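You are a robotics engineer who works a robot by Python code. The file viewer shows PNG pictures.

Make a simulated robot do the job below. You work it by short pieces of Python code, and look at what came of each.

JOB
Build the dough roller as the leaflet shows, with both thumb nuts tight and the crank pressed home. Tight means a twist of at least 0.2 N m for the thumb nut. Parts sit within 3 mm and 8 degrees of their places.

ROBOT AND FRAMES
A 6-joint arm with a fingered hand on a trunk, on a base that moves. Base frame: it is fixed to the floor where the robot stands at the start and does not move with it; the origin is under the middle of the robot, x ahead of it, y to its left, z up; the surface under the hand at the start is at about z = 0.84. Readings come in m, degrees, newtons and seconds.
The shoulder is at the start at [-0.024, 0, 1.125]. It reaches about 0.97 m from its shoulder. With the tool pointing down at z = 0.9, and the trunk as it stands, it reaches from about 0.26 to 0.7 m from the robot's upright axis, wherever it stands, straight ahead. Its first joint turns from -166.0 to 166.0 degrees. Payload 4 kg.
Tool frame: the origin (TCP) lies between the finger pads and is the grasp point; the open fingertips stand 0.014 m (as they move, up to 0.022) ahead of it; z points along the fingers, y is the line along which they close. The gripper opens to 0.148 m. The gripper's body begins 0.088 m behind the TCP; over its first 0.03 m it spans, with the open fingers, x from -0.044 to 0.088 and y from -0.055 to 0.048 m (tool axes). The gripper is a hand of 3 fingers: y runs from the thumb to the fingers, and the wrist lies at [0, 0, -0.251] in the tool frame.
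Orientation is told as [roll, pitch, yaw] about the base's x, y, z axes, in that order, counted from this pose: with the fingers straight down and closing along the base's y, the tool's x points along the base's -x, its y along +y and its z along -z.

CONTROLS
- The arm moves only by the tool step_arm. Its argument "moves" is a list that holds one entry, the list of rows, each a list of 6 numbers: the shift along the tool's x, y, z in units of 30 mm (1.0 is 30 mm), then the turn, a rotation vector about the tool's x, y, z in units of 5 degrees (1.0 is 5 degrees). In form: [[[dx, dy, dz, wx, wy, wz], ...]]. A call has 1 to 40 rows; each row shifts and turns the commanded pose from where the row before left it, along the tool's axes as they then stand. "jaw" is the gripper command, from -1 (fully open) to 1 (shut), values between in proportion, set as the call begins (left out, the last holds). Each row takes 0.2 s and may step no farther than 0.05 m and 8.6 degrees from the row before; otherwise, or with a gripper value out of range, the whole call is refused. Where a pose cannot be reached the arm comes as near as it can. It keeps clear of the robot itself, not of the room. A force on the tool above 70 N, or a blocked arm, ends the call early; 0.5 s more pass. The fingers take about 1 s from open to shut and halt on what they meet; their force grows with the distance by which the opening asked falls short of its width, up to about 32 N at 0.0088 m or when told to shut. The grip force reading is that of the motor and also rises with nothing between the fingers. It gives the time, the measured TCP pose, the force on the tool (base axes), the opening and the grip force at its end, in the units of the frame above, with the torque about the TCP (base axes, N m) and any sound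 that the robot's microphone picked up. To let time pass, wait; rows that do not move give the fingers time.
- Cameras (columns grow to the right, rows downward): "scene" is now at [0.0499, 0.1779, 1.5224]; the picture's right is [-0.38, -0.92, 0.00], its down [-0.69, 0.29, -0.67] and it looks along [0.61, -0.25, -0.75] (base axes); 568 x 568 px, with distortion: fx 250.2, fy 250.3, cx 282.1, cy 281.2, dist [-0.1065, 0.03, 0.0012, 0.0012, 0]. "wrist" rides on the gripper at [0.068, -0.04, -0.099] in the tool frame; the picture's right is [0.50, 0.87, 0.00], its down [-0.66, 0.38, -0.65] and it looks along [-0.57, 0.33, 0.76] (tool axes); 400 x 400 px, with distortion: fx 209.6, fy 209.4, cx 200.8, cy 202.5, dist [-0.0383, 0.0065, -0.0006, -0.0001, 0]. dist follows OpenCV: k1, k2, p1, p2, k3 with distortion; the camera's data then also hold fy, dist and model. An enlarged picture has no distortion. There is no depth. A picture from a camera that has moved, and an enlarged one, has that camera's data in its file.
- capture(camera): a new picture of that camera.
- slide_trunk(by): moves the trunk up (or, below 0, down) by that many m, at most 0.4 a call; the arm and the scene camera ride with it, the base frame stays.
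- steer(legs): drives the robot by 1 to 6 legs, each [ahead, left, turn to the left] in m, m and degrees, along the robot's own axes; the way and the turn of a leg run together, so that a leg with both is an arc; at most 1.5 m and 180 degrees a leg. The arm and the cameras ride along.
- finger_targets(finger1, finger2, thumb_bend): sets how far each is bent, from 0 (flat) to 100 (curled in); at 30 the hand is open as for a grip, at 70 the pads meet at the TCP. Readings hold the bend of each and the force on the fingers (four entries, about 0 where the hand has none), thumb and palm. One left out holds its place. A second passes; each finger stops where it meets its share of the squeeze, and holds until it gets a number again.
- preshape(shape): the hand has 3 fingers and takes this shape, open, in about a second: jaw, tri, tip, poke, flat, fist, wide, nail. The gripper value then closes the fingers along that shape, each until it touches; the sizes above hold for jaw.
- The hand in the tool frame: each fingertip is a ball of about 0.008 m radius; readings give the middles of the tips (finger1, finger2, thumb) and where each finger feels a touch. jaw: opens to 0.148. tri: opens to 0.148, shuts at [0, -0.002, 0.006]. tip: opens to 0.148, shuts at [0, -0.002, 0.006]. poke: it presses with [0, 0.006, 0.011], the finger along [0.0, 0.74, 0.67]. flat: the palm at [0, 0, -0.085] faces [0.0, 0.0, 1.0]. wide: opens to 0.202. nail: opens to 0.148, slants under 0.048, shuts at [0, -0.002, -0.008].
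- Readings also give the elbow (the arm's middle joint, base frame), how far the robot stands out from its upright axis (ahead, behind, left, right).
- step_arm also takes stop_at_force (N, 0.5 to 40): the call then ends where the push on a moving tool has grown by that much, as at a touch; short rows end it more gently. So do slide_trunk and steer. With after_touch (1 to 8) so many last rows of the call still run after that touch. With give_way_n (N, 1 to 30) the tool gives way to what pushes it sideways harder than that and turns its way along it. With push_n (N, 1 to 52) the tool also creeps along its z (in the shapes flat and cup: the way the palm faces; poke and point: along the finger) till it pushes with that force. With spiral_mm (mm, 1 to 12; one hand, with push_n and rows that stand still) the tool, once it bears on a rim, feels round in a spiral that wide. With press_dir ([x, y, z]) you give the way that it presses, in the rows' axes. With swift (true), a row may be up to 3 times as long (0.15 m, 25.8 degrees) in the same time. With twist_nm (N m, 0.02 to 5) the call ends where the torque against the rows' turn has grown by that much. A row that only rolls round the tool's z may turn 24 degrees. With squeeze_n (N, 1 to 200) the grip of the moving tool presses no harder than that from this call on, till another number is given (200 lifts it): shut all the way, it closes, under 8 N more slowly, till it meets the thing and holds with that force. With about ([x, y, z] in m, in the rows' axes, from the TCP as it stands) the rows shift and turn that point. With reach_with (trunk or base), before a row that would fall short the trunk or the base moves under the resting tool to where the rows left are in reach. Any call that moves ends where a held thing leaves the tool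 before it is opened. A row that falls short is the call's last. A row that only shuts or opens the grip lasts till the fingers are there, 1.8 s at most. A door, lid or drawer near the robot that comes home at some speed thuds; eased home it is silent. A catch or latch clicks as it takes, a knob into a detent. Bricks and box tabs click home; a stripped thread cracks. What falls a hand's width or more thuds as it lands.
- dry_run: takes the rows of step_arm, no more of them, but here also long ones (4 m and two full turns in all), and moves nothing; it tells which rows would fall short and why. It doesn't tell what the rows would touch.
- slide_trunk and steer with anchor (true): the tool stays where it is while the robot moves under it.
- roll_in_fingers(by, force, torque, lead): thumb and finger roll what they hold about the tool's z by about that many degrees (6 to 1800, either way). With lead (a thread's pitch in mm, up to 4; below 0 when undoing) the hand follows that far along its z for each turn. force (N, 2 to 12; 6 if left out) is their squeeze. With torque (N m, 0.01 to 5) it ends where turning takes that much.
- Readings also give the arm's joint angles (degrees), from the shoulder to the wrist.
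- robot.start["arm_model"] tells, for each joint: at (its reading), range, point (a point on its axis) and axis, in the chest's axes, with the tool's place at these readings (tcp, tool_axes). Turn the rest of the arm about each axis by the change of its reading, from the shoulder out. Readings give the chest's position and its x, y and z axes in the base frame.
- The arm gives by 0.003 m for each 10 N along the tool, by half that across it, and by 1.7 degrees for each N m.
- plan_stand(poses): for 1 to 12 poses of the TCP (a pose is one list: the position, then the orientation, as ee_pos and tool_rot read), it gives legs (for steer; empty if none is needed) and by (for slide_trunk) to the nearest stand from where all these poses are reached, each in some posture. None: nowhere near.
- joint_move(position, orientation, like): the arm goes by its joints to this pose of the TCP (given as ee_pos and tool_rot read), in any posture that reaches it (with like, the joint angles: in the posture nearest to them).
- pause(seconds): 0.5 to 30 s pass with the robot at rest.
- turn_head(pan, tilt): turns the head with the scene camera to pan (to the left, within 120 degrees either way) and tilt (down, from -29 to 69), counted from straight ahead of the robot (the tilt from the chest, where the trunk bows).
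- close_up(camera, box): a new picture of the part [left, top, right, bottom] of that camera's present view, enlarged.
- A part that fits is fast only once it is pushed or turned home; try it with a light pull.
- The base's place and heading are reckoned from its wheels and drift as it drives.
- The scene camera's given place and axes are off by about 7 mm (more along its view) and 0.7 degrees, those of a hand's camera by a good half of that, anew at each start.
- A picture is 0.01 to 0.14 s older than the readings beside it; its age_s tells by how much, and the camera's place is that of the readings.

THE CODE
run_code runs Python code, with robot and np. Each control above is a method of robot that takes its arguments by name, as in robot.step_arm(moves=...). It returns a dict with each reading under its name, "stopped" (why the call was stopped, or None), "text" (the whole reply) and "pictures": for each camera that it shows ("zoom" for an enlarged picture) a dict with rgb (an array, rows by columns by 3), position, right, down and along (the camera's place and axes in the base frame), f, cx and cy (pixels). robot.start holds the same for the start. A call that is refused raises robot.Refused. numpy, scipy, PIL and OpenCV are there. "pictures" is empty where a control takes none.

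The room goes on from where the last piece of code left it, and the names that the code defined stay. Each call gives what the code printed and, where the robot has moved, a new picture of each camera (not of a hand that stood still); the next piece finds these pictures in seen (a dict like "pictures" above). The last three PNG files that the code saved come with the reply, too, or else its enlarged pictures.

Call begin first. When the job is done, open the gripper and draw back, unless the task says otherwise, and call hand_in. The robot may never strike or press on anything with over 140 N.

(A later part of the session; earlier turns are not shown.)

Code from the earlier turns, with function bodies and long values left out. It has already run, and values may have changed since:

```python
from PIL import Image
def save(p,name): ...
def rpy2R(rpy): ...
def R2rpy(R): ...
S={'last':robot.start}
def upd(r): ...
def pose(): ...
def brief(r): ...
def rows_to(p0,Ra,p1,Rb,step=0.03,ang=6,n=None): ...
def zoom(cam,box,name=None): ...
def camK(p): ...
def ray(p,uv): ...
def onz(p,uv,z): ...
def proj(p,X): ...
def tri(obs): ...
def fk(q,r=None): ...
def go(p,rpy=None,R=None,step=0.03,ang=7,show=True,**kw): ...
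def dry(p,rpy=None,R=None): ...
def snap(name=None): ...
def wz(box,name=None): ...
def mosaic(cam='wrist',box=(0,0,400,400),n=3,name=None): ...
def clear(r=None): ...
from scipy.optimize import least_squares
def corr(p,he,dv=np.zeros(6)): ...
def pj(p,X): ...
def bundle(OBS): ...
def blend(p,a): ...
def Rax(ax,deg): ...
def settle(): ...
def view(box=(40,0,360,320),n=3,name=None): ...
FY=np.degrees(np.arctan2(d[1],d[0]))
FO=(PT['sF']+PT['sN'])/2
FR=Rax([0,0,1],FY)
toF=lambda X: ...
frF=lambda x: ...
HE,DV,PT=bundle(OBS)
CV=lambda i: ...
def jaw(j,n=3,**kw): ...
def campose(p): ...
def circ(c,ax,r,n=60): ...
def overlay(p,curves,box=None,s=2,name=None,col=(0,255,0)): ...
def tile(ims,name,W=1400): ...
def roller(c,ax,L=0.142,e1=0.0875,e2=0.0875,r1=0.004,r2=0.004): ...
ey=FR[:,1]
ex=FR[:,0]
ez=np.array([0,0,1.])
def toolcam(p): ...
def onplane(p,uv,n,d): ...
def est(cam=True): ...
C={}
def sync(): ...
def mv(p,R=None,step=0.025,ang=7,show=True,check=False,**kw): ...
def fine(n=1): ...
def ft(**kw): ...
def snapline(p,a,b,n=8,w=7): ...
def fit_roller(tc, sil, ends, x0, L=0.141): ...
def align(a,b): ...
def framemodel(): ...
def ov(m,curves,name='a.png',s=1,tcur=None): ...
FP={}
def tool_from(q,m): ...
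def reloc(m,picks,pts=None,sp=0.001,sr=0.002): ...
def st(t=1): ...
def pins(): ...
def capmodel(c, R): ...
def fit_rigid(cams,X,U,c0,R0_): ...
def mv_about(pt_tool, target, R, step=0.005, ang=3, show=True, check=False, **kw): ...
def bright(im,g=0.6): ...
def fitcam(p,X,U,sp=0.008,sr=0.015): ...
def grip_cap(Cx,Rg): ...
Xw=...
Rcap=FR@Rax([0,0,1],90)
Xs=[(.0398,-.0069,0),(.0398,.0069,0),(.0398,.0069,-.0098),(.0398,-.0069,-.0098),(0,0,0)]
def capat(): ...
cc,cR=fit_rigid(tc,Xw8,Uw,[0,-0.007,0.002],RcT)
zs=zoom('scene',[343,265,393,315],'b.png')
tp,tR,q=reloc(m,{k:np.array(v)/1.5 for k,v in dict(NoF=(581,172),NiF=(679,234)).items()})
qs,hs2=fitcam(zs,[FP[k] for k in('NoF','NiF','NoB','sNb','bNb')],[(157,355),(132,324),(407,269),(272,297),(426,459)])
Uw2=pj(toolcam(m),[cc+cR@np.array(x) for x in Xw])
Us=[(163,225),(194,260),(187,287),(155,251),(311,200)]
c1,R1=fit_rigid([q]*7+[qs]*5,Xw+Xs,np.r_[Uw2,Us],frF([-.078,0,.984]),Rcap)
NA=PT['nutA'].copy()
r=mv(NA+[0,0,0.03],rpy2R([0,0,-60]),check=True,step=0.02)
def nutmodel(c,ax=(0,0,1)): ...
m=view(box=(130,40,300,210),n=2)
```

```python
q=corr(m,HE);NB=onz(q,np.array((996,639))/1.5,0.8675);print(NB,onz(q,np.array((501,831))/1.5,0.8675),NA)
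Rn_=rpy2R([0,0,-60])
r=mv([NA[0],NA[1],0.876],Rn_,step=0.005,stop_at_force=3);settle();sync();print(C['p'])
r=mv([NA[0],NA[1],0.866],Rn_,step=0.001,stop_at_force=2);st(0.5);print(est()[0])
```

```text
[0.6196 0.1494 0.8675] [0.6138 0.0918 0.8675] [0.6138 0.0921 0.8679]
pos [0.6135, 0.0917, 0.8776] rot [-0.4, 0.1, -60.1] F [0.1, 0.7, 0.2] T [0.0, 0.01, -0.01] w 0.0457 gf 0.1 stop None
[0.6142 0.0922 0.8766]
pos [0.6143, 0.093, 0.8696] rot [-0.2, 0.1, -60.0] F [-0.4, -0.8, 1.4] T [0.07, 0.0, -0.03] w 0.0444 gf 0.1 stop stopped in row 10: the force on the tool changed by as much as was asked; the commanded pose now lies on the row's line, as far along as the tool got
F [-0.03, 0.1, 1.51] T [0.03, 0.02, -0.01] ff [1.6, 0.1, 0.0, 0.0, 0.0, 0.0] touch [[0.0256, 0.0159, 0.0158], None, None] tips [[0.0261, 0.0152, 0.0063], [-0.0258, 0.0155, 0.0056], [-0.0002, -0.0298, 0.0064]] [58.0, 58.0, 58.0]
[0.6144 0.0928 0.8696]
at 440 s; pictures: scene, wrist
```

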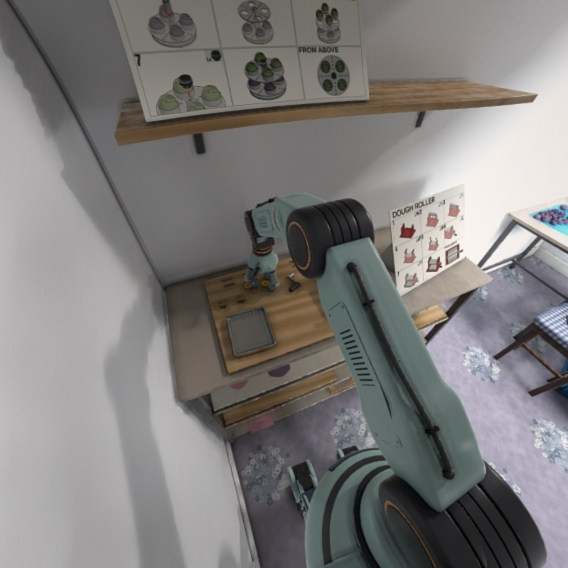

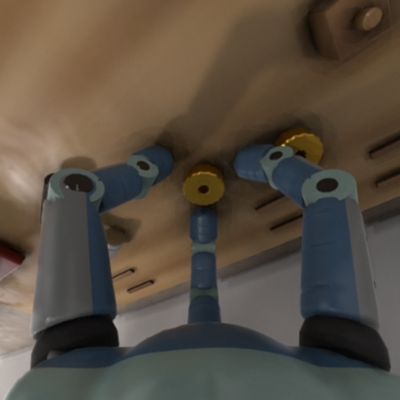

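```python
r=mv(C['p']+[0,0,0.0008],step=0.001)
r=jaw(1,n=8,squeeze_n=8);st(1);brief(S['last'])
r=mv(C['p']+[0,0,0.02],step=0.004);st(1.5)
m=view(box=(160,145,250,235),n=1)
Image.fromarray(bright(overlay(corr(m,HE),[],box=[0,0,m['rgb'].shape[1],m['rgb'].shape[0]],s=2.5),0.8)).save('a.png')
```

```text
pos [0.6143, 0.0929, 0.8697] rot [-0.2, 0.2, -60.0] F [-0.6, 0.2, 0.5] T [0.03, -0.01, 0.01] w 0.0444 gf 0.0 stop None
F [-0.06, -0.02, 0.1] T [-0.01, -0.03, 0.0] ff [6.5, 6.3, 0.1, 0.1, 6.6, 0.0] touch [[0.0101, 0.0077, 0.0052], [-0.0123, 0.0073, 0.005], [-0.0001, -0.0119, 0.0053]] tips [[0.0148, 0.0091, 0.0051], [-0.0163, 0.0102, 0.0047], [0.0001, -0.0174, 0.0047]] [65.0, 64.0, 64.0]
pos [0.6144, 0.0929, 0.8694] rot [-0.3, 0.1, -60.0] F [-0.4, 0.4, 0.0] T [-0.01, -0.03, 0.0] w 0.0224 gf 8.1 stop None
pos [0.6138, 0.0924, 0.8909] rot [-0.3, 0.1, -60.0] F [0.1, -0.8, 0.2] T [0.0, 0.05, 0.0] w 0.0223 gf 8.0 stop None
F [0.19, 0.1, -0.58] T [0.02, -0.03, 0.03] ff [6.0, 6.2, 0.1, 0.1, 6.5, 0.0] touch [[0.0112, 0.007, 0.0061], [-0.0099, 0.0061, 0.0047], [0.0006, -0.0116, 0.0045]] tips [[0.0159, 0.0086, 0.0062], [-0.0155, 0.0092, 0.005], [0.0001, -0.0174, 0.0047]] [65.0, 64.0, 64.0]
view 41 [0.6138 0.0925 0.8908] [-0.3, 0.1, -60.0]
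at 448 s; pictures: scene, wrist, a.png
```

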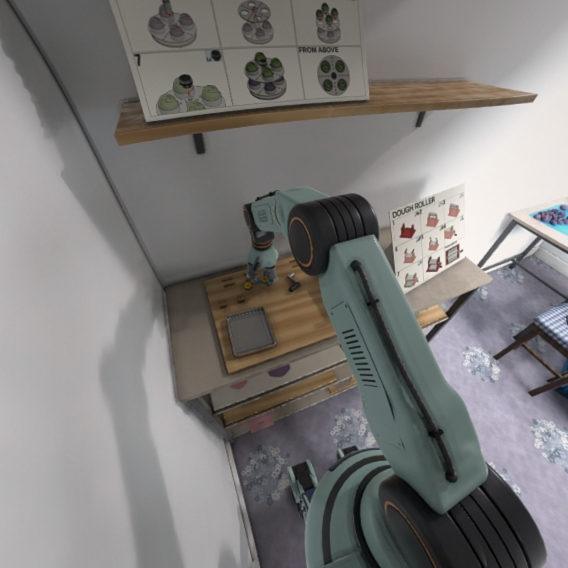

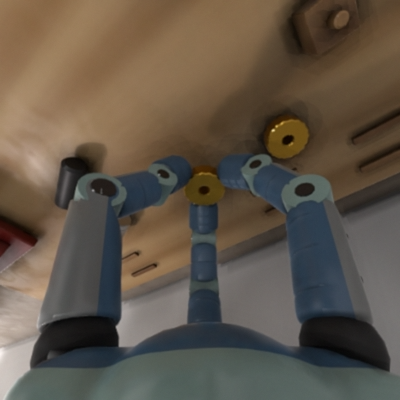

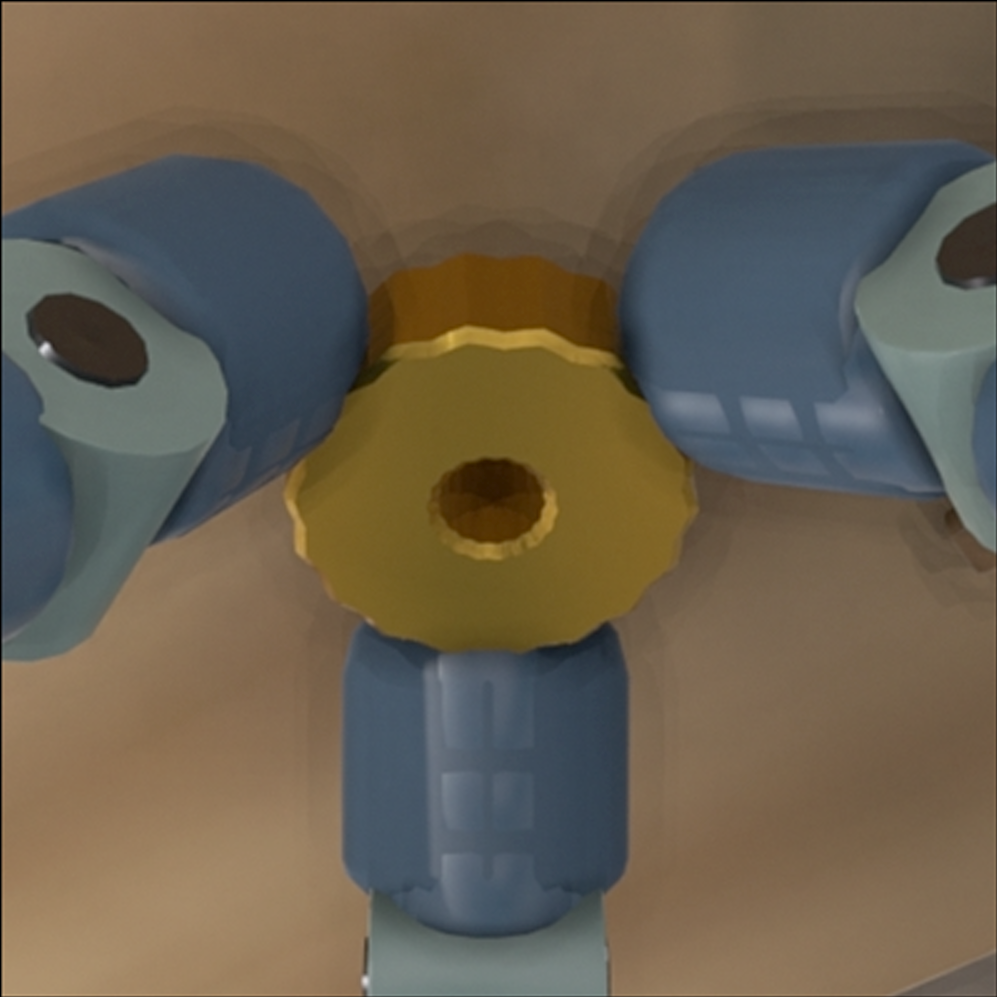

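```python
tc=toolcam(m);nc=onplane(tc,np.array((493,508))/2.5,[0,0,1],0.002);print(nc*1000)
SF=frF([0.078,0,0.967]);SN=frF([-0.078,0,0.967])
Rn_=rpy2R([0,0,-60])
r=mv(C['p']+[0,0,0.115],Rn_,step=0.015,check=True)
r=mv_about(nc,SF+[0,0,0.035],Rn_,step=0.015,check=True)
r=mv_about(nc,SF+[0,0,0.018],Rn_,step=0.004,stop_at_force=2);fine();print(clear())
m=view(box=(140,90,290,240),n=2)
ov(m,capmodel(frF([0.078,0,0.955]),Rcap)[:1]+[circ(SF,ez,0.003)]+framemodel()[:0],tcur=nutmodel(nc,(0,0,-1)),s=1.5);zs=zoom('scene',[320,238,360,278],'b.png')
```

```text
[-0.7742  0.2478  2.    ]
pos [0.6134, 0.0947, 1.0064] rot [0.1, -0.2, -60.0] F [-0.4, 0.5, -0.4] T [0.02, -0.01, -0.02] w 0.0221 gf 7.9 stop None
pos [0.5923, -0.1659, 1.0036] rot [0.1, -0.1, -60.0] F [1.1, -0.6, -1.3] T [0.01, -0.02, 0.01] w 0.0221 gf 8.4 stop None
pos [0.591, -0.1657, 0.9867] rot [0.1, -0.2, -60.0] F [0.8, 0.4, -0.6] T [0.0, -0.02, 0.01] w 0.0221 gf 7.9 stop None
err [-0.3 -0.6 -0. ] [-0.08 -0.28  0.01]
0.062
view 42 [ 0.5911 -0.1659  0.9868] [-0.1, 0.2, -59.9]
at 457 s; pictures: scene, wrist, a.png, b.png
```

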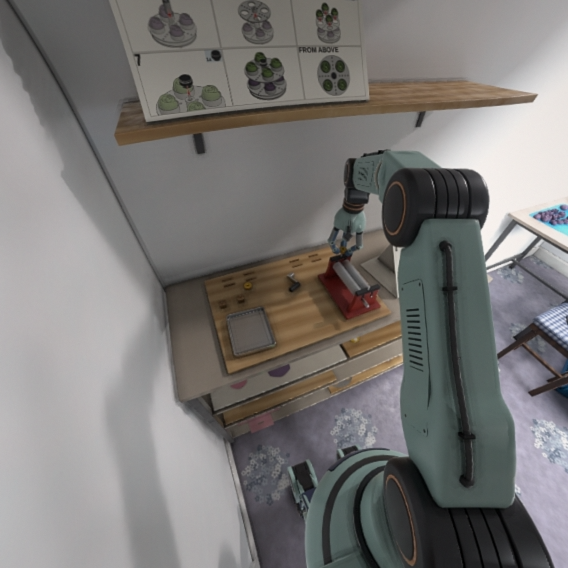

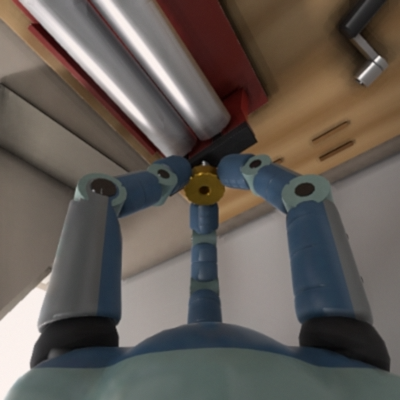

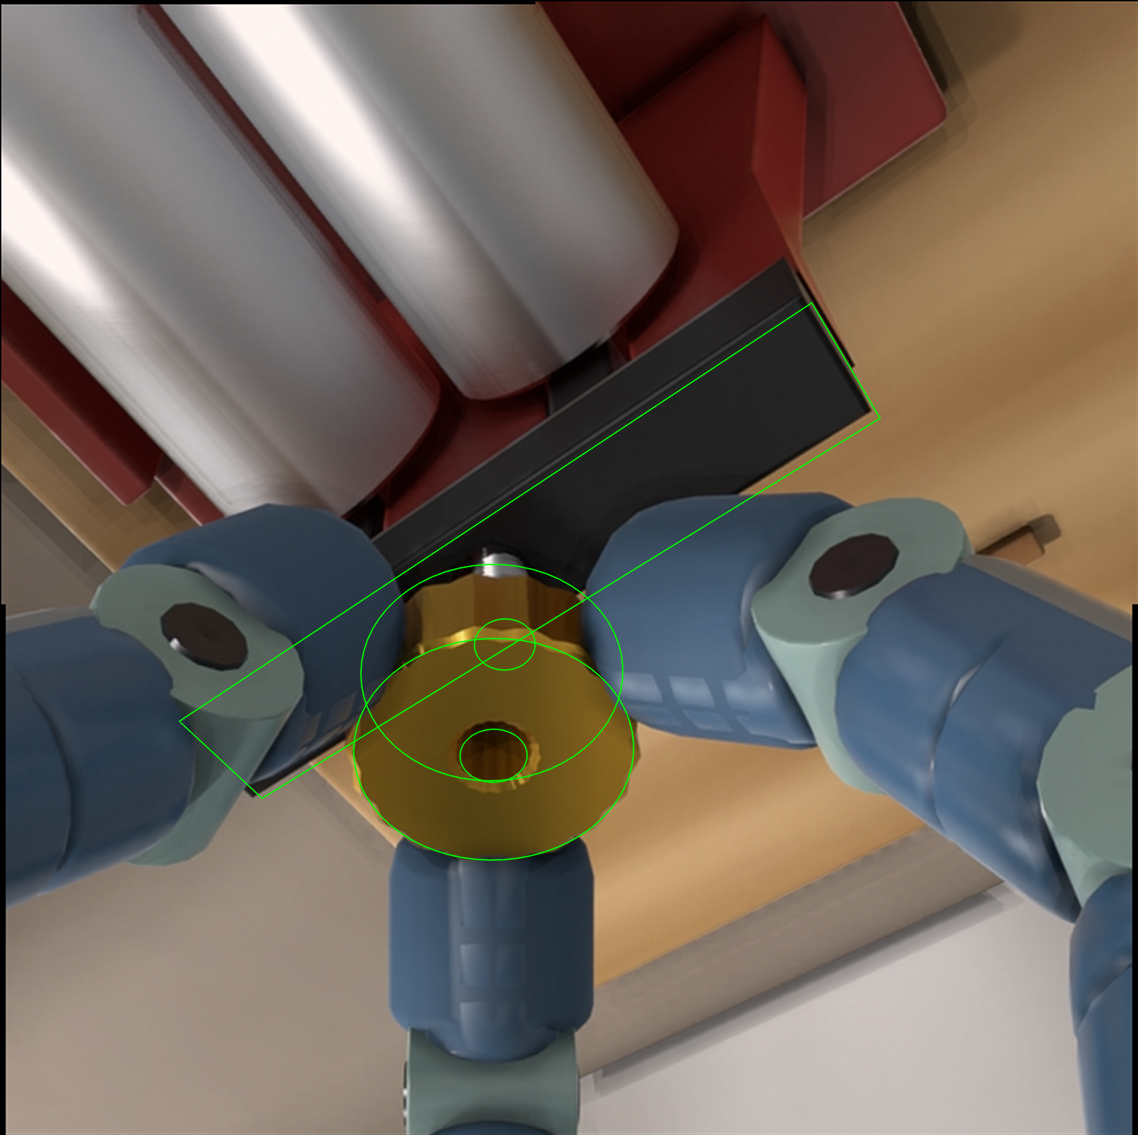

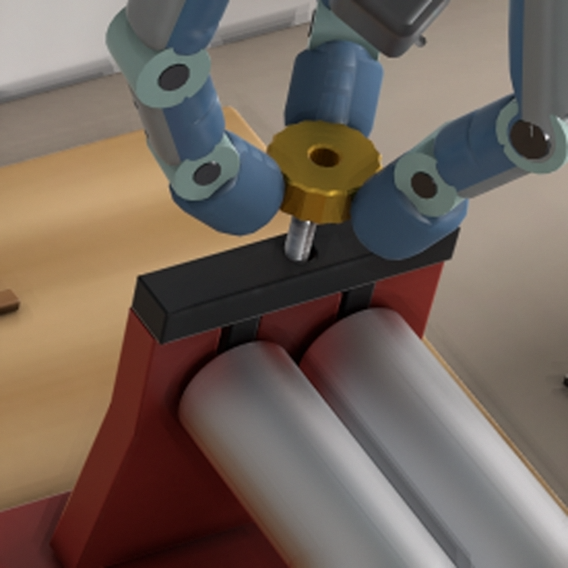

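```python
FP['sFc']=frF([0.078,0,0.955]);FP['sNc']=frF([-0.078,0,0.955])
for a,s in(('F',1),('N',-1)):
    for k,(dx,y) in dict(cif=(-0.007,0.04),cof=(0.007,0.04),cib=(-0.007,-0.04),cob=(0.007,-0.04)).items(): FP[a+k]=frF([s*(0.078+dx),y,0.955])
tp,tR,q=reloc(m,{k:np.array(v)/1.5 for k,v in dict(Fcif=(802,297),Fcof=(872,410),Fcob=(250,797),bFf=(948,115),sFc=(498,574)).items()})
print('wrist',toF(tp+tR@nc)*1000,'est',toF(est()[0]+est()[1]@nc)*1000)
qs,hs2=fitcam(zs,[FP[k] for k in('Fcof','Fcif','Fcib','sFc')],[(136,277),(166,308),(461,227),(298,255)])
X,e=tri([(q,np.array((497,756))/1.5),(qs,(322,155))]);print(toF(X)*1000,e)
```

```text
dv [ 1.13  0.4  -0.36] [-0.03  0.02 -0.01] res [[1.0, -1.0], [0.4, 1.2], [2.1, -1.6], [-2.7, -0.1], [-2.7, 1.5]]
wrist [ 78.2199  -0.6978 984.863 ] est [ 76.8922  -0.7936 985.4731]
cam [5.7 4.9 6.5] [-0.28  0.03  0.28] [[0.2, -0.5], [-0.3, 6.4], [-1.0, 0.5], [1.2, -3.2]]
[ 78.9252  -0.7635 984.1262] [0.0, 0.0]
at 457 s; pictures: none, as the robot has not moved
```

```python
def nutat():
    p,R=est();x=toF(p+R@nc)*1000;print('nut',x);return x
r=mv(C['p']-ex*0.0003+ey*0.0007+[0,0,-0.002],step=0.001);settle();nutat()
r=mv(C['p']+[0,0,-0.010],step=0.001,stop_at_force=2.5);st();nutat();print(r['text'])
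zoom('scene',[320,238,360,278],'b.png');zoom('wrist',[160,145,250,235],'a.png');
```

```text
pos [0.5904, -0.1649, 0.9855] rot [-0.1, 0.2, -59.9] F [-0.6, -0.9, -1.3] T [0.01, 0.01, -0.02] w 0.0217 gf 8.1 stop None
nut [ 76.9285   0.6428 983.3932]
pos [0.5922, -0.1641, 0.9743] rot [-0.1, 0.2, -59.9] F [1.6, -1.0, -0.6] T [0.02, -0.01, 0.01] w 0.0219 gf 7.8 stop stopped in row 11: the force on the tool changed by as much as was asked; the commanded pose now lies on the row's line, as far along as the tool got
F [0.75, -0.8, -0.28] T [0.03, -0.01, 0.03] ff [6.7, 7.3, 0.0, 0.1, 6.3, 0.0] touch [[0.0092, 0.0062, 0.0063], [-0.0123, 0.0064, 0.0044], [-0.0003, -0.0123, 0.0068]] tips [[0.0153, 0.0088, 0.0067], [-0.0162, 0.009, 0.0058], [0.0002, -0.0183, 0.0059]] [65.0, 64.0, 64.0]
nut [ 78.164    0.7716 973.3576]
clock: 461.6
ee_pos: [0.5922, -0.1641, 0.9743]
tool_rot: [-0.1, 0.2, -59.9]
force: [1.6, -1.0, -0.6]
ft_torque: [0.02, -0.01, 0.01]
gripper_width: 0.0219
gripper_force: 7.8
shape: tip
bend: [65.0, 64.0, 64.0]
finger forces: [6.7, 7.3, 0.0, 0.1, 6.3, 0.0]
fingertips: [[0.0153, 0.0088, 0.0067], [-0.0162, 0.009, 0.0058], [0.0002, -0.0183, 0.0059]]
touch: [[0.0102, 0.0057, 0.006], [-0.0122, 0.0068, 0.005], [0.0012, -0.0125, 0.0059]]
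joint angles: [15.4, 42.2, 0.0, 65.8, 2.2, 64.9, -46.3]
elbow: [0.2777, -0.0752, 1.3413]
joints allow a turn about the tool's z of: [210.0, -120.0]
trunk travel left (down, up): [-0.275, 0.042]
robot x, y, heading: [0.0007, -0.0027, 0.2]
stands out: [0.649, 0.278, 0.351, 0.26]
chest position: [-0.0553, 0.0002, 1.13]
chest axes: [[0.9912, 0.0, -0.1323], [0.0, 1.0, 0.0], [0.1323, 0.0, 0.9912]]
head pan, tilt: [-15.0, 48.0]
stopped in row 11: the force on the tool changed by as much as was asked; the commanded pose now lies on the row's line, as far along as the tool got
at 463 s; pictures: scene, wrist, b.png, a.png
```

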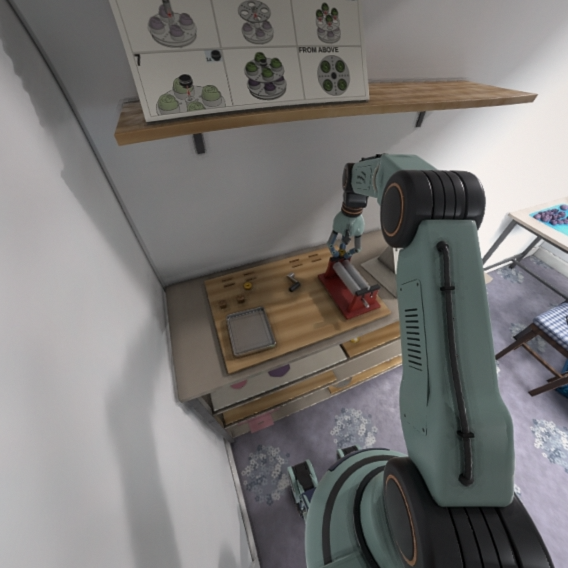

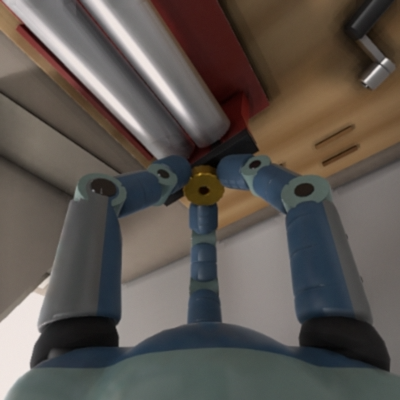

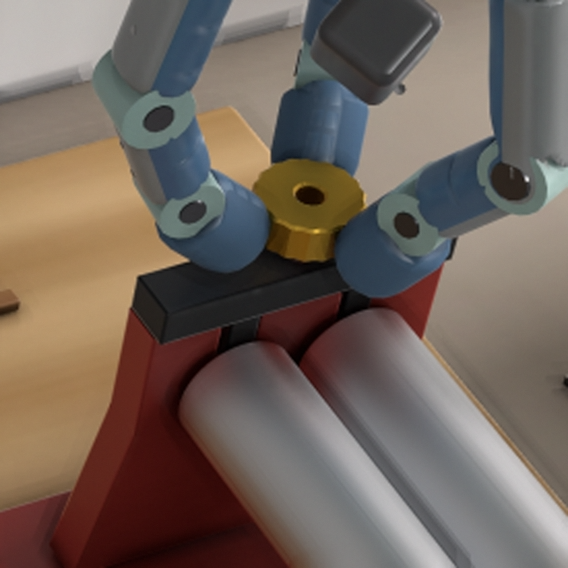

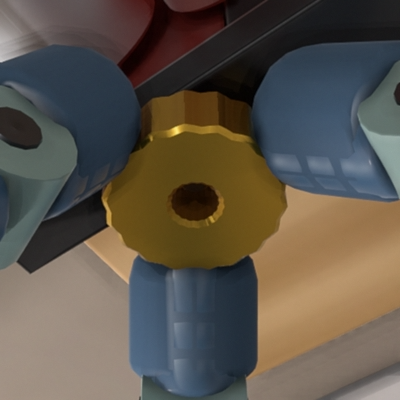

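```python
for i in range(3):
    r=mv(C['p']+[0,0,-0.001],step=0.001,show=False);r=st(0.8);nutat()
    if r['mean force'][2]>1.5: break
zoom('scene',[320,238,360,278],'b.png');zoom('wrist',[160,145,250,235],'a.png');
```

```text
F [2.75, -0.72, 0.2] T [-0.01, -0.01, 0.0] ff [6.5, 7.9, 0.1, 0.0, 5.6, 0.0] touch [[0.0103, 0.0069, 0.006], [-0.0115, 0.0068, 0.0051], [-0.0005, -0.0121, 0.0048]] tips [[0.0153, 0.0088, 0.0067], [-0.0162, 0.0095, 0.0047], [0.0002, -0.0183, 0.0059]] [65.0, 64.0, 64.0]
nut [ 77.9783   0.8298 973.2481]
F [3.18, -0.77, 1.34] T [0.0, -0.03, 0.01] ff [7.0, 7.9, 0.0, 0.0, 6.0, 0.1] touch [[0.0096, 0.0065, 0.0056], [-0.0118, 0.0061, 0.0057], [0.0004, -0.0119, 0.0051]] tips [[0.0143, 0.0092, 0.0046], [-0.0162, 0.0095, 0.0047], [0.0003, -0.0175, 0.005]] [65.0, 64.0, 64.0]
nut [ 78.1311   1.0468 972.2324]
F [1.55, 1.08, 3.61] T [0.05, 0.01, 0.05] ff [8.0, 7.6, 0.0, 0.1, 6.4, 0.0] touch [[0.0109, 0.0058, 0.0045], [-0.0115, 0.007, 0.0044], [0.0004, -0.0127, 0.0042]] tips [[0.0143, 0.0092, 0.0046], [-0.0165, 0.0099, 0.0048], [0.0003, -0.0175, 0.005]] [65.0, 65.0, 64.0]
nut [ 77.6523   0.3995 971.6324]
at 467 s; pictures: scene, wrist, b.png, a.png
```

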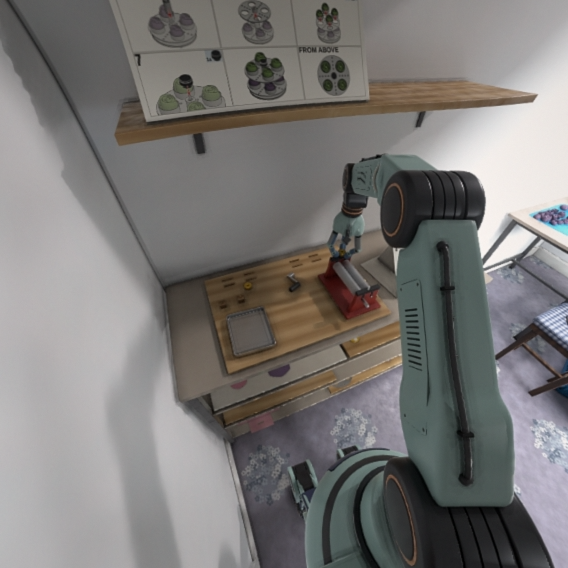

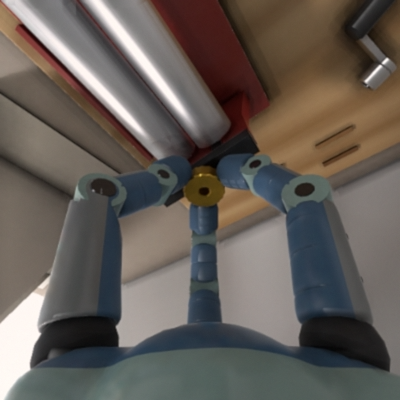

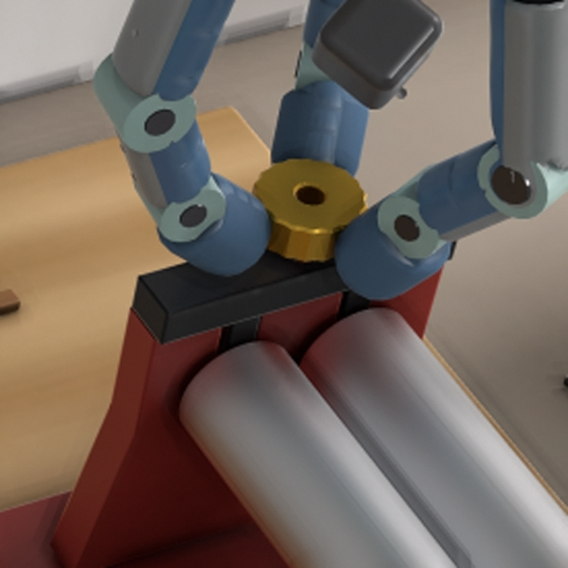

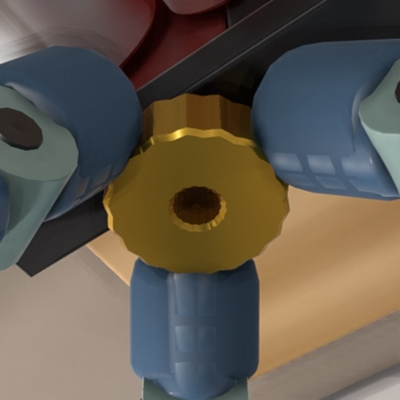

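```python
z0=zoom('scene',[328,246,352,270],'a.png')
r=upd(robot.roll_in_fingers(by=360,force=6,torque=0.1,lead=1.0));print(r['text'])
z1=zoom('scene',[328,246,352,270],'b.png')
```

```text
clock: 485.8
ee_pos: [0.5929, -0.1654, 0.9726]
tool_rot: [-0.5, -0.1, 120.2]
force: [-0.1, 0.5, 1.0]
mean force: [0.12, -0.1, 0.19]
ft_torque: [0.01, -0.02, -0.01]
gripper_width: 0.0303
gripper_force: 0.1
shape: tip
bend: [61.0, 61.0, 62.0]
finger forces: [0.1, 0.0, 0.0, 0.0, 0.1, 0.1]
fingertips: [[0.0206, 0.012, 0.0056], [-0.0206, 0.0121, 0.0063], [0.0, -0.024, 0.0062]]
joint angles: [15.6, 42.2, 0.0, 66.4, 2.8, 64.0, 133.2]
elbow: [0.2747, -0.0747, 1.3398]
trunk travel left (down, up): [-0.275, 0.042]
robot x, y, heading: [0.0007, -0.0027, 0.2]
stands out: [0.687, 0.278, 0.352, 0.26]
chest position: [-0.0555, 0.0002, 1.13]
chest axes: [[0.9912, 0.0, -0.1322], [0.0, 1.0, 0.0], [0.1322, 0.0, 0.9912]]
head pan, tilt: [-15.0, 48.0]
fingers rolled: 360.0
strokes: 3
at 486 s; pictures: scene, wrist, a.png, b.png
```

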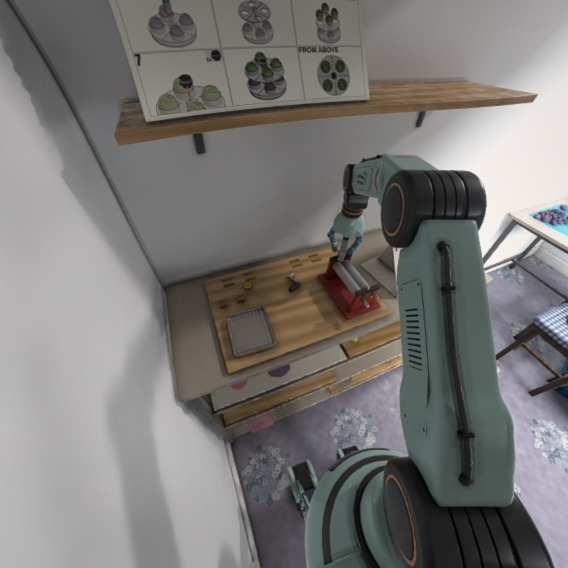

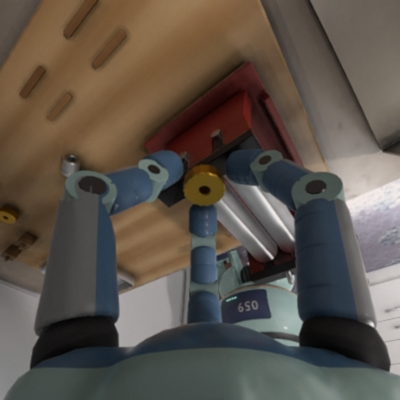

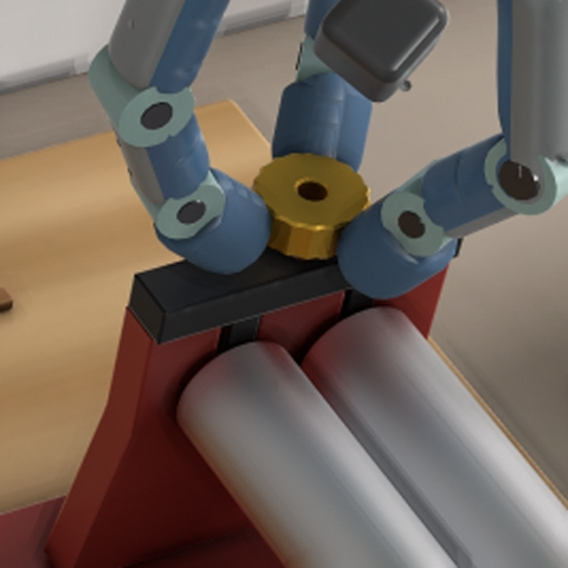

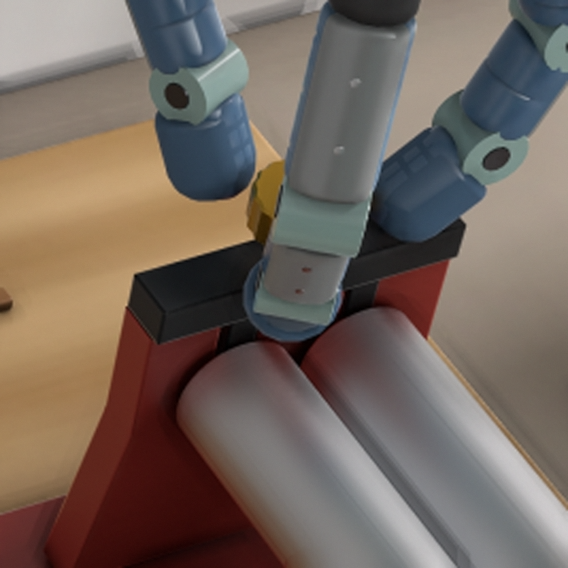

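```python
def spin(deg,**kw):
    n=int(np.ceil(abs(deg)/15));r=upd(robot.step_arm(moves=[[[0,0,0,0,0,deg/n/5]]*n],**kw));brief(r);return r
r=spin(-180);sync()
z1=zoom('scene',[328,246,352,270],'b.png');zoom('wrist',[160,145,250,235],'a.png');
print(C['p']-SF)
```

```text
pos [0.5929, -0.1652, 0.9728] rot [0.2, 0.2, -59.9] F [0.1, 0.2, 0.6] T [0.01, 0.02, 0.01] w 0.0303 gf 0.0 stop None
[0.0001 0.0011 0.0065]
at 489 s; pictures: scene, wrist, b.png, a.png
```

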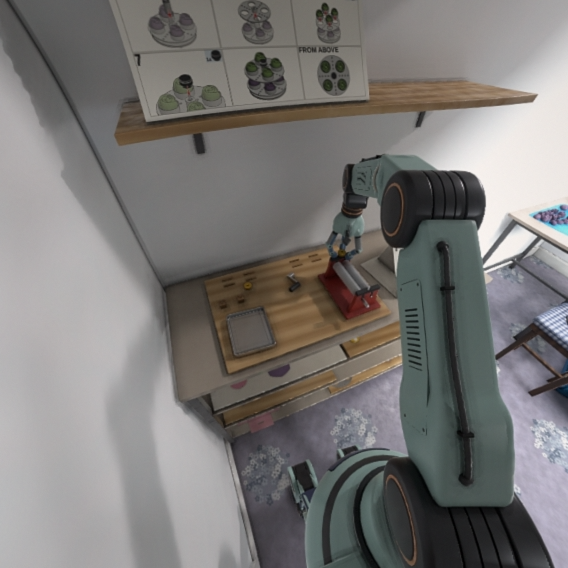

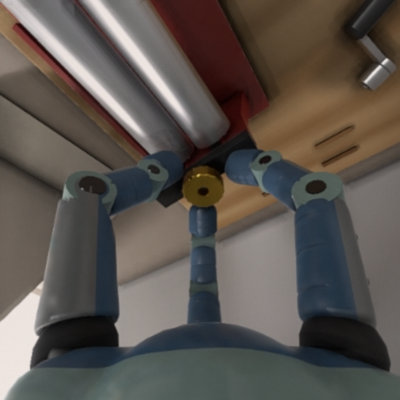

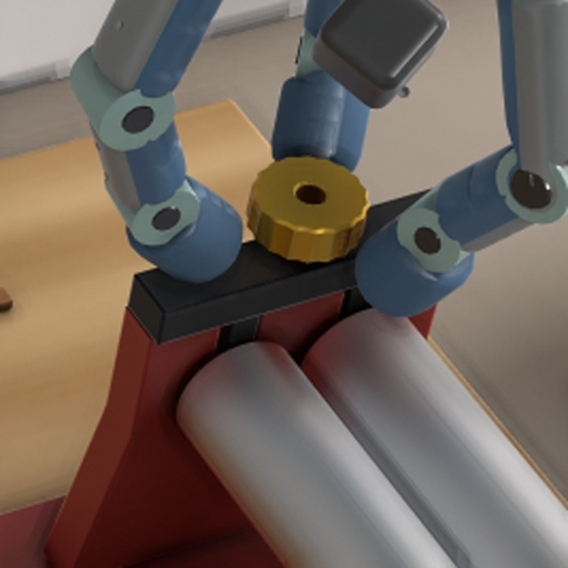

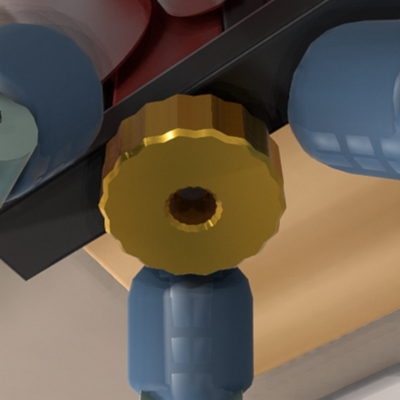

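```python
r=mv([SF[0],SF[1]+0.0003,0.9735],Rn_,step=0.001);settle();print(est()[0]-SF)
r=upd(robot.roll_in_fingers(by=1440,force=6,torque=0.1,lead=0.4));print(r['text'])
```

```text
pos [0.5908, -0.1658, 0.9726] rot [0.2, 0.2, -59.8] F [0.2, 0.1, -0.8] T [0.0, 0.02, 0.04] w 0.0303 gf 0.2 stop None
[-0.001   0.      0.0061]
clock: 555.3
ee_pos: [0.5885, -0.1647, 0.9726]
tool_rot: [-0.8, 0.2, -139.7]
force: [0.4, -0.1, -0.2]
mean force: [-0.08, 0.01, 0.0]
ft_torque: [0.05, -0.01, 0.01]
gripper_width: 0.0498
gripper_force: 0.0
shape: tip
bend: [57.0, 57.0, 56.0]
finger forces: [0.0, 0.1, 0.0, 0.0, 0.1, 0.1]
fingertips: [[0.028, 0.0166, 0.006], [-0.0284, 0.0162, 0.0062], [-0.0003, -0.033, 0.0059]]
joint angles: [15.8, 42.2, 0.0, 66.4, 3.0, 64.7, 32.8]
elbow: [0.2747, -0.0776, 1.3397]
trunk travel left (down, up): [-0.275, 0.042]
robot x, y, heading: [0.0007, -0.0027, 0.2]
stands out: [0.659, 0.278, 0.351, 0.26]
chest position: [-0.0555, 0.0002, 1.13]
chest axes: [[0.9912, 0.0, -0.1322], [0.0, 1.0, 0.0], [0.1322, 0.0, 0.9912]]
head pan, tilt: [-15.0, 48.0]
fingers rolled: 799.0
strokes: 7
at 555 s; pictures: scene, wrist
```

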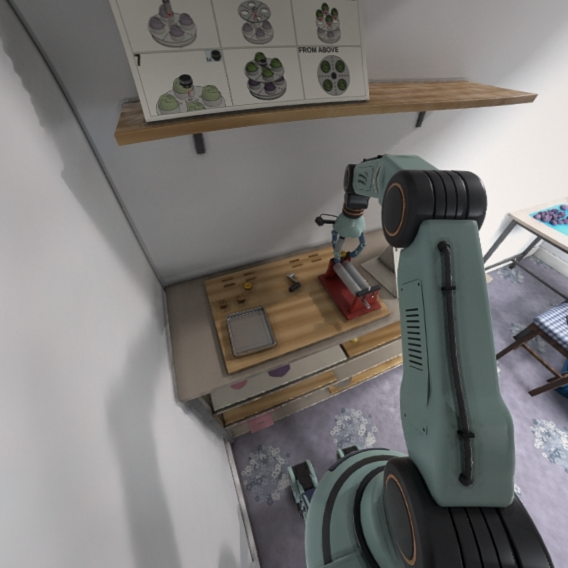

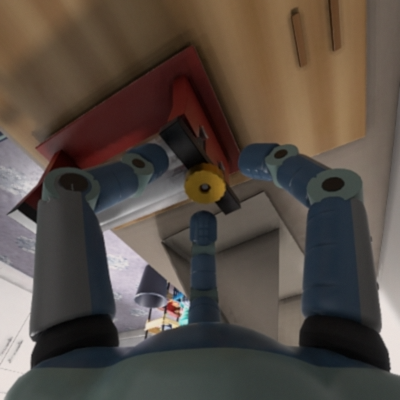

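```python
print(repr(r['stopped']))
sync();r=mv([SF[0],SF[1],0.9735],Rn_,step=0.001,ang=8);fine()
z1=zoom('scene',[328,246,352,270],'b.png');zoom('wrist',[160,145,250,235],'a.png');
```

```text
None
pos [0.592, -0.1665, 0.9729] rot [0.0, 0.0, -59.8] F [0.2, 0.7, -0.3] T [0.01, 0.01, -0.02] w 0.0498 gf 0.1 stop None
err [ 0.  -0.3 -0.2] [-0.07  0.07  0.11]
at 558 s; pictures: scene, wrist, b.png, a.png
```

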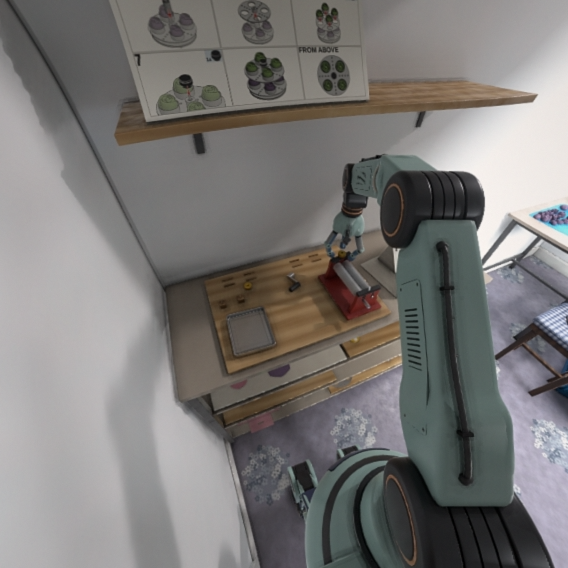

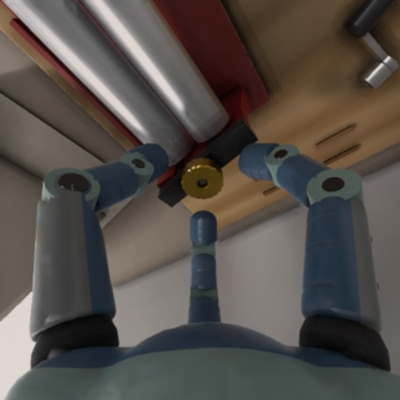

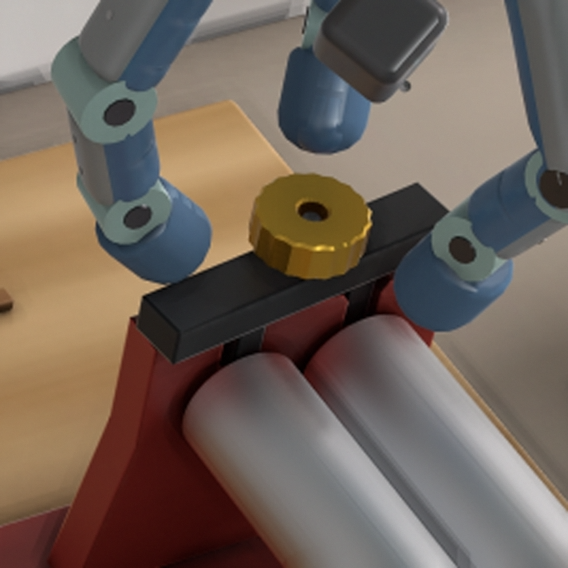

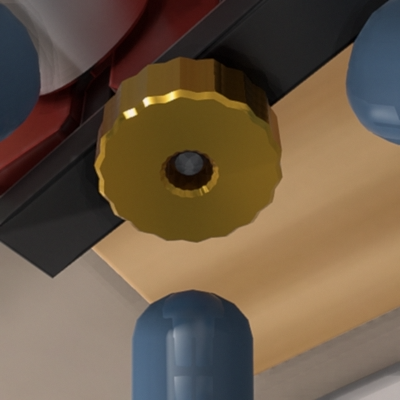

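```python
r=mv(C['p']+[0,0,0.035],step=0.008);upd(robot.preshape(shape='jaw'));jaw(-1)
sync();r=mv([0.52,-0.12,1.015],rpy2R([0,0,-110]),check=True)
m1=view(box=(50,20,350,320),n=3);ov(m1,framemodel()+capmodel(frF([0.078,0,0.955]),Rcap)[:1]+capmodel(frF([-0.078,0,0.955]),Rcap)[:1],name='a.png')
r=mv([0.50,-0.17,1.015],rpy2R([0,0,-25]),check=True)
m2=view(box=(50,0,350,300),n=3);ov(m2,framemodel()+capmodel(frF([0.078,0,0.955]),Rcap)[:1]+capmodel(frF([-0.078,0,0.955]),Rcap)[:1],name='b.png');
```

```text
pos [0.5918, -0.1648, 1.0078] rot [-0.1, -0.1, -59.9] F [-0.3, -1.0, -0.1] T [0.02, -0.02, 0.0] w 0.0498 gf 0.0 stop None
pos [0.5196, -0.1194, 1.0142] rot [0.3, 0.1, -110.3] F [-0.9, -0.1, 0.3] T [0.01, -0.01, -0.01] w 0.1481 gf 0.1 stop None
view 43 [ 0.5197 -0.1197  1.0142] [0.3, 0.1, -110.2]
pos [0.4999, -0.1709, 1.0144] rot [0.3, -0.4, -25.0] F [-0.3, 0.0, 0.3] T [0.01, 0.0, 0.0] w 0.1481 gf 0.0 stop None
view 44 [ 0.4999 -0.1708  1.0144] [0.3, -0.3, -25.3]
at 567 s; pictures: scene, wrist, a.png, b.png
```

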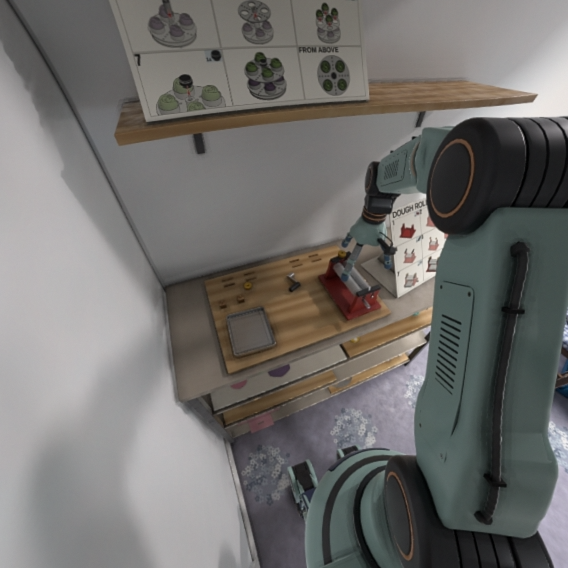

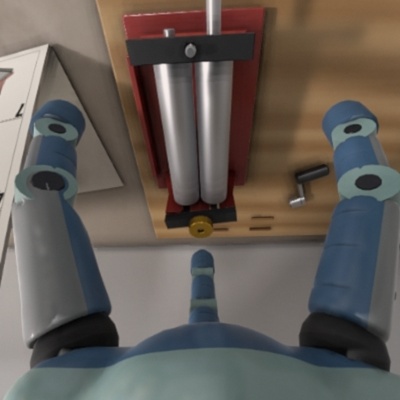

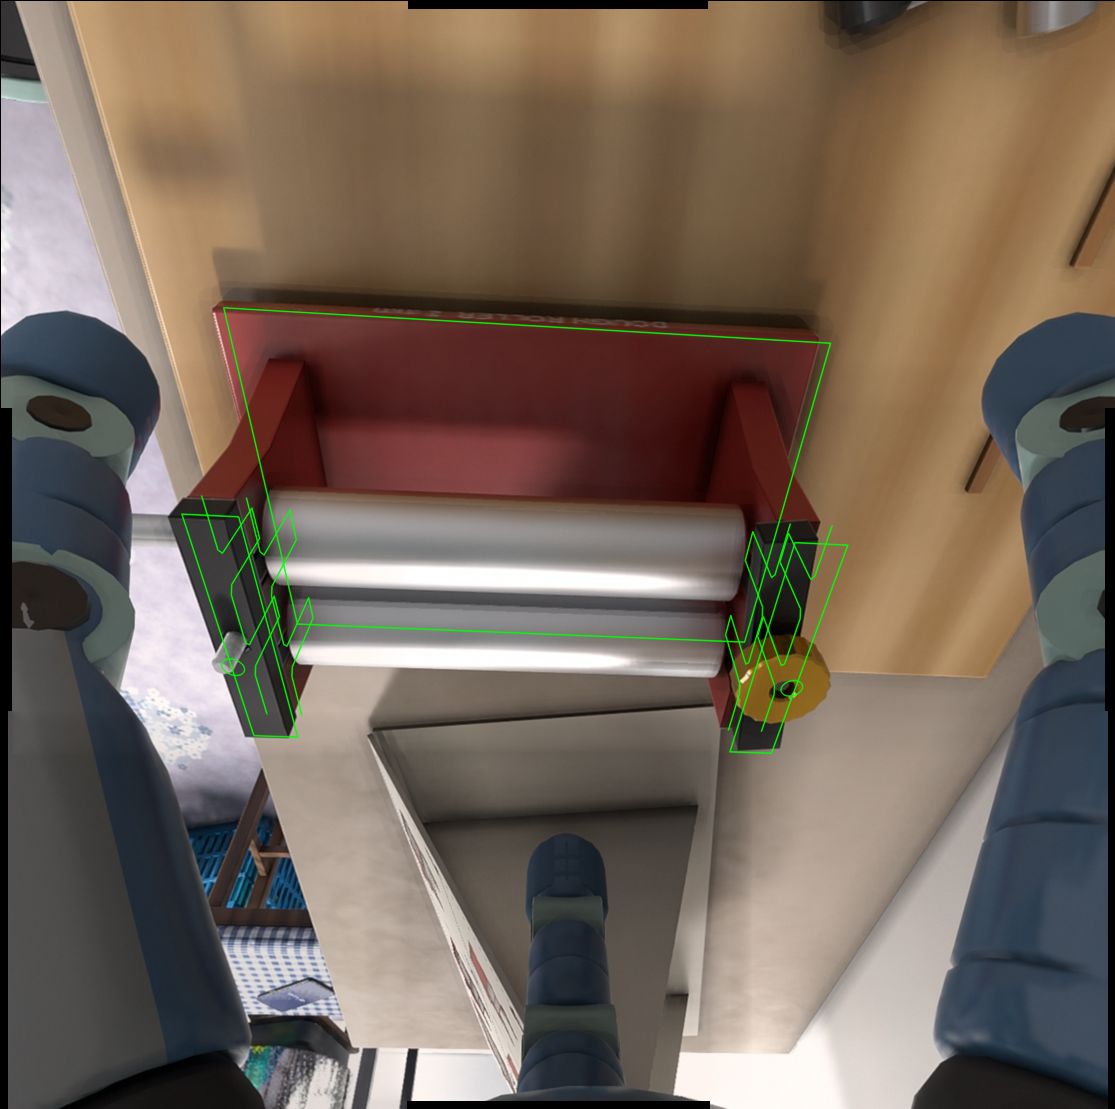

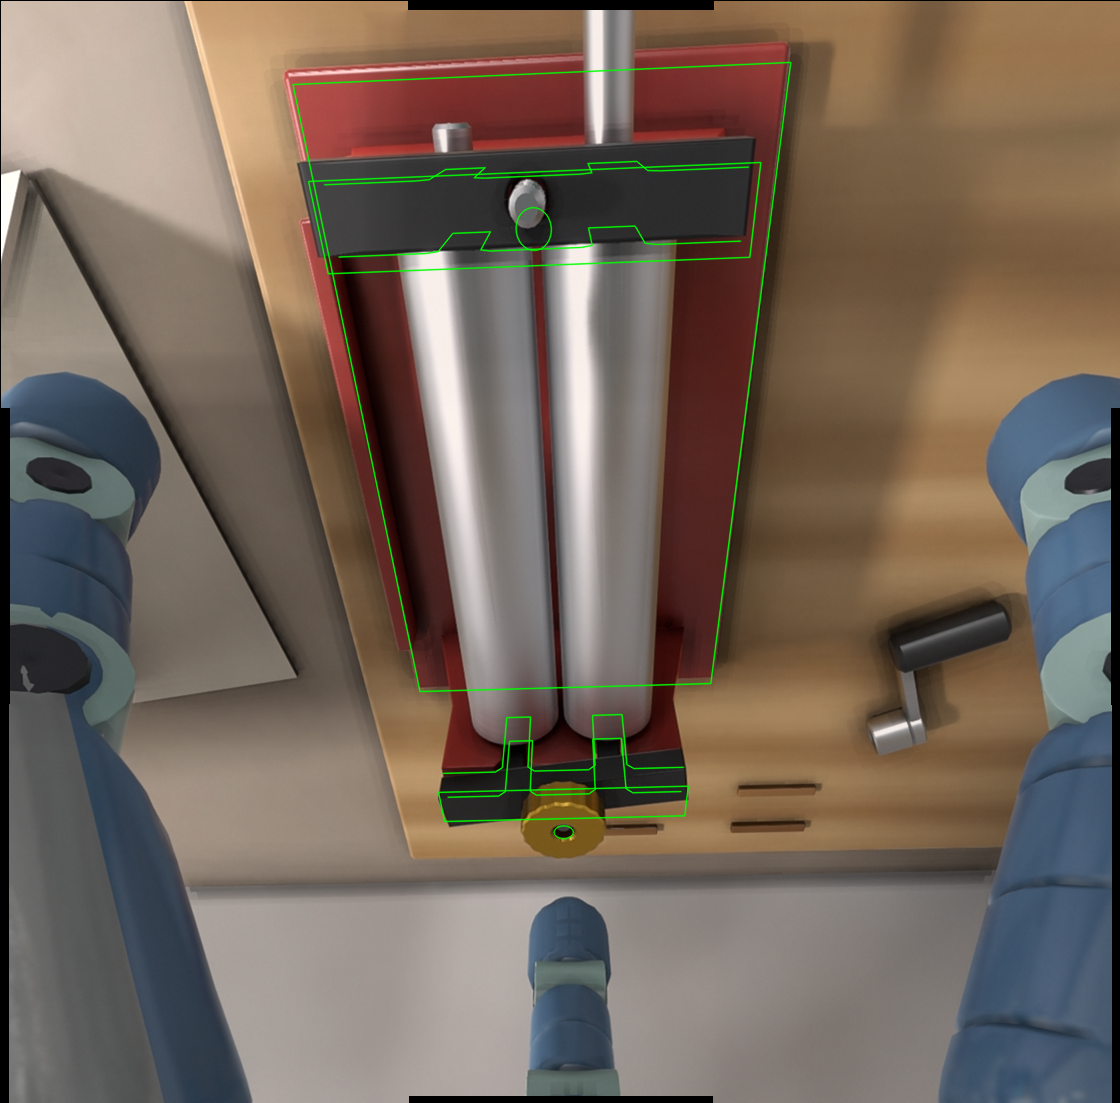

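```python
FL={}
for a,s in(('N',-1),('F',1)):
    for b,x in(('i',0.0724),('o',0.0838)):
        for c,y in(('B',-0.0398),('F',0.04)): FL[a+b+c]=[s*x,y,0.9452]
    FL['s'+a]=[s*0.078,0,0.967];FL['b'+a+'f']=[s*0.0994,0.0643,0.865];FL['b'+a+'b']=[s*0.0994,-0.064,0.865];FL['s'+a+'c']=[s*0.078,0,0.955]
FO0,FY0,FR0=FO.copy(),FY,FR.copy()
def setframe(o,y):
    global FO,FY,FR,ex,ey,SF,SN,Rcap
    FO=np.array([o[0],o[1],0.]);FY=y;FR=Rax([0,0,1],FY);ex,ey=FR[:,0],FR[:,1]
    for k in FL: FP[k]=frF(FL[k])
    SF,SN=FP['sF'],FP['sN'];Rcap=FR@Rax([0,0,1],90)
def fitframe(obs):
    def f(x):
        R=Rax([0,0,1],np.degrees(x[2]));o=np.array([x[0],x[1],0]);res=[]
        for i,(m,pk) in enumerate(obs):
            dv=x[3+6*i:9+6*i];q=corr(m,HE,dv)
            X=np.array([o+R@FL[k] if k in FL else PT[k] for k in pk]);res+=[((pj(q,X)-np.array(list(pk.values())))/1.3).ravel(),dv[:3]/0.0005,dv[3:]/0.002]
        return np.concatenate(res)
    s=least_squares(f,np.r_[FO[:2],np.radians(FY),np.zeros(6*len(obs))],x_scale=0.001,loss='soft_l1');print('res',s.fun.round(1))
    setframe(s.x[:2],np.degrees(s.x[2]));print('shift',(FO-FO0)@FR0*1000,FY-FY0)
    return [corr(m,HE,s.x[3+6*i:9+6*i]) for i,(m,pk) in enumerate(obs)]
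q1,q2=fitframe([(m1,dict(bNf=(213,313),bFf=(819,343),sN=(223,664))),(m2,dict(bNb=(286,73),bNf=(789,43),bFf=(711,678),bFb=(419,686),sN=(526,210),foot=(297,678)))])
X,e=tri([(q1,(781,691)),(q2,(563,832))]);print('nut top',toF(X)*1000,e)
P=[toF(onz(q1,u,0.955))*1000 for u in[(763,540),(817,540),(738,747),(779,749)]];print(np.array(P));d=(P[0]+P[1]-P[2]-P[3]);print('cap yaw',np.degrees(np.arctan2(-d[0],d[1])))
tile([bright(overlay(q1,[],box=[690,490,860,780],s=3)),bright(overlay(q2,[],box=[420,700,710,880],s=3))],'a.png')
```

```text
res [ 0.6 -1.4  0.1 -0.6 -0.3  4.6  0.2  0.8  0.4  0.6 -0.   0.1 -0.6 -0.4 -0.1  1.9  0.7 -0.6 -0.2  0.7 -0.  -0.4  1.2 -0.6 -0.5  0.  -0.3  0.1 -0.   0.1]
shift [-2.9706 -0.5075  0.    ] 0.38170013493209076
nut top [ 78.0244   0.2239 968.8569] [0.37, 0.37]
[[ 66.119   40.6029 955.    ]
 [ 80.1458  41.2467 955.    ]
 [ 76.3001 -37.4443 955.    ]
 [ 90.158  -37.8246 955.    ]]
cap yaw 7.323674910550958
at 567 s; pictures: a.png
```

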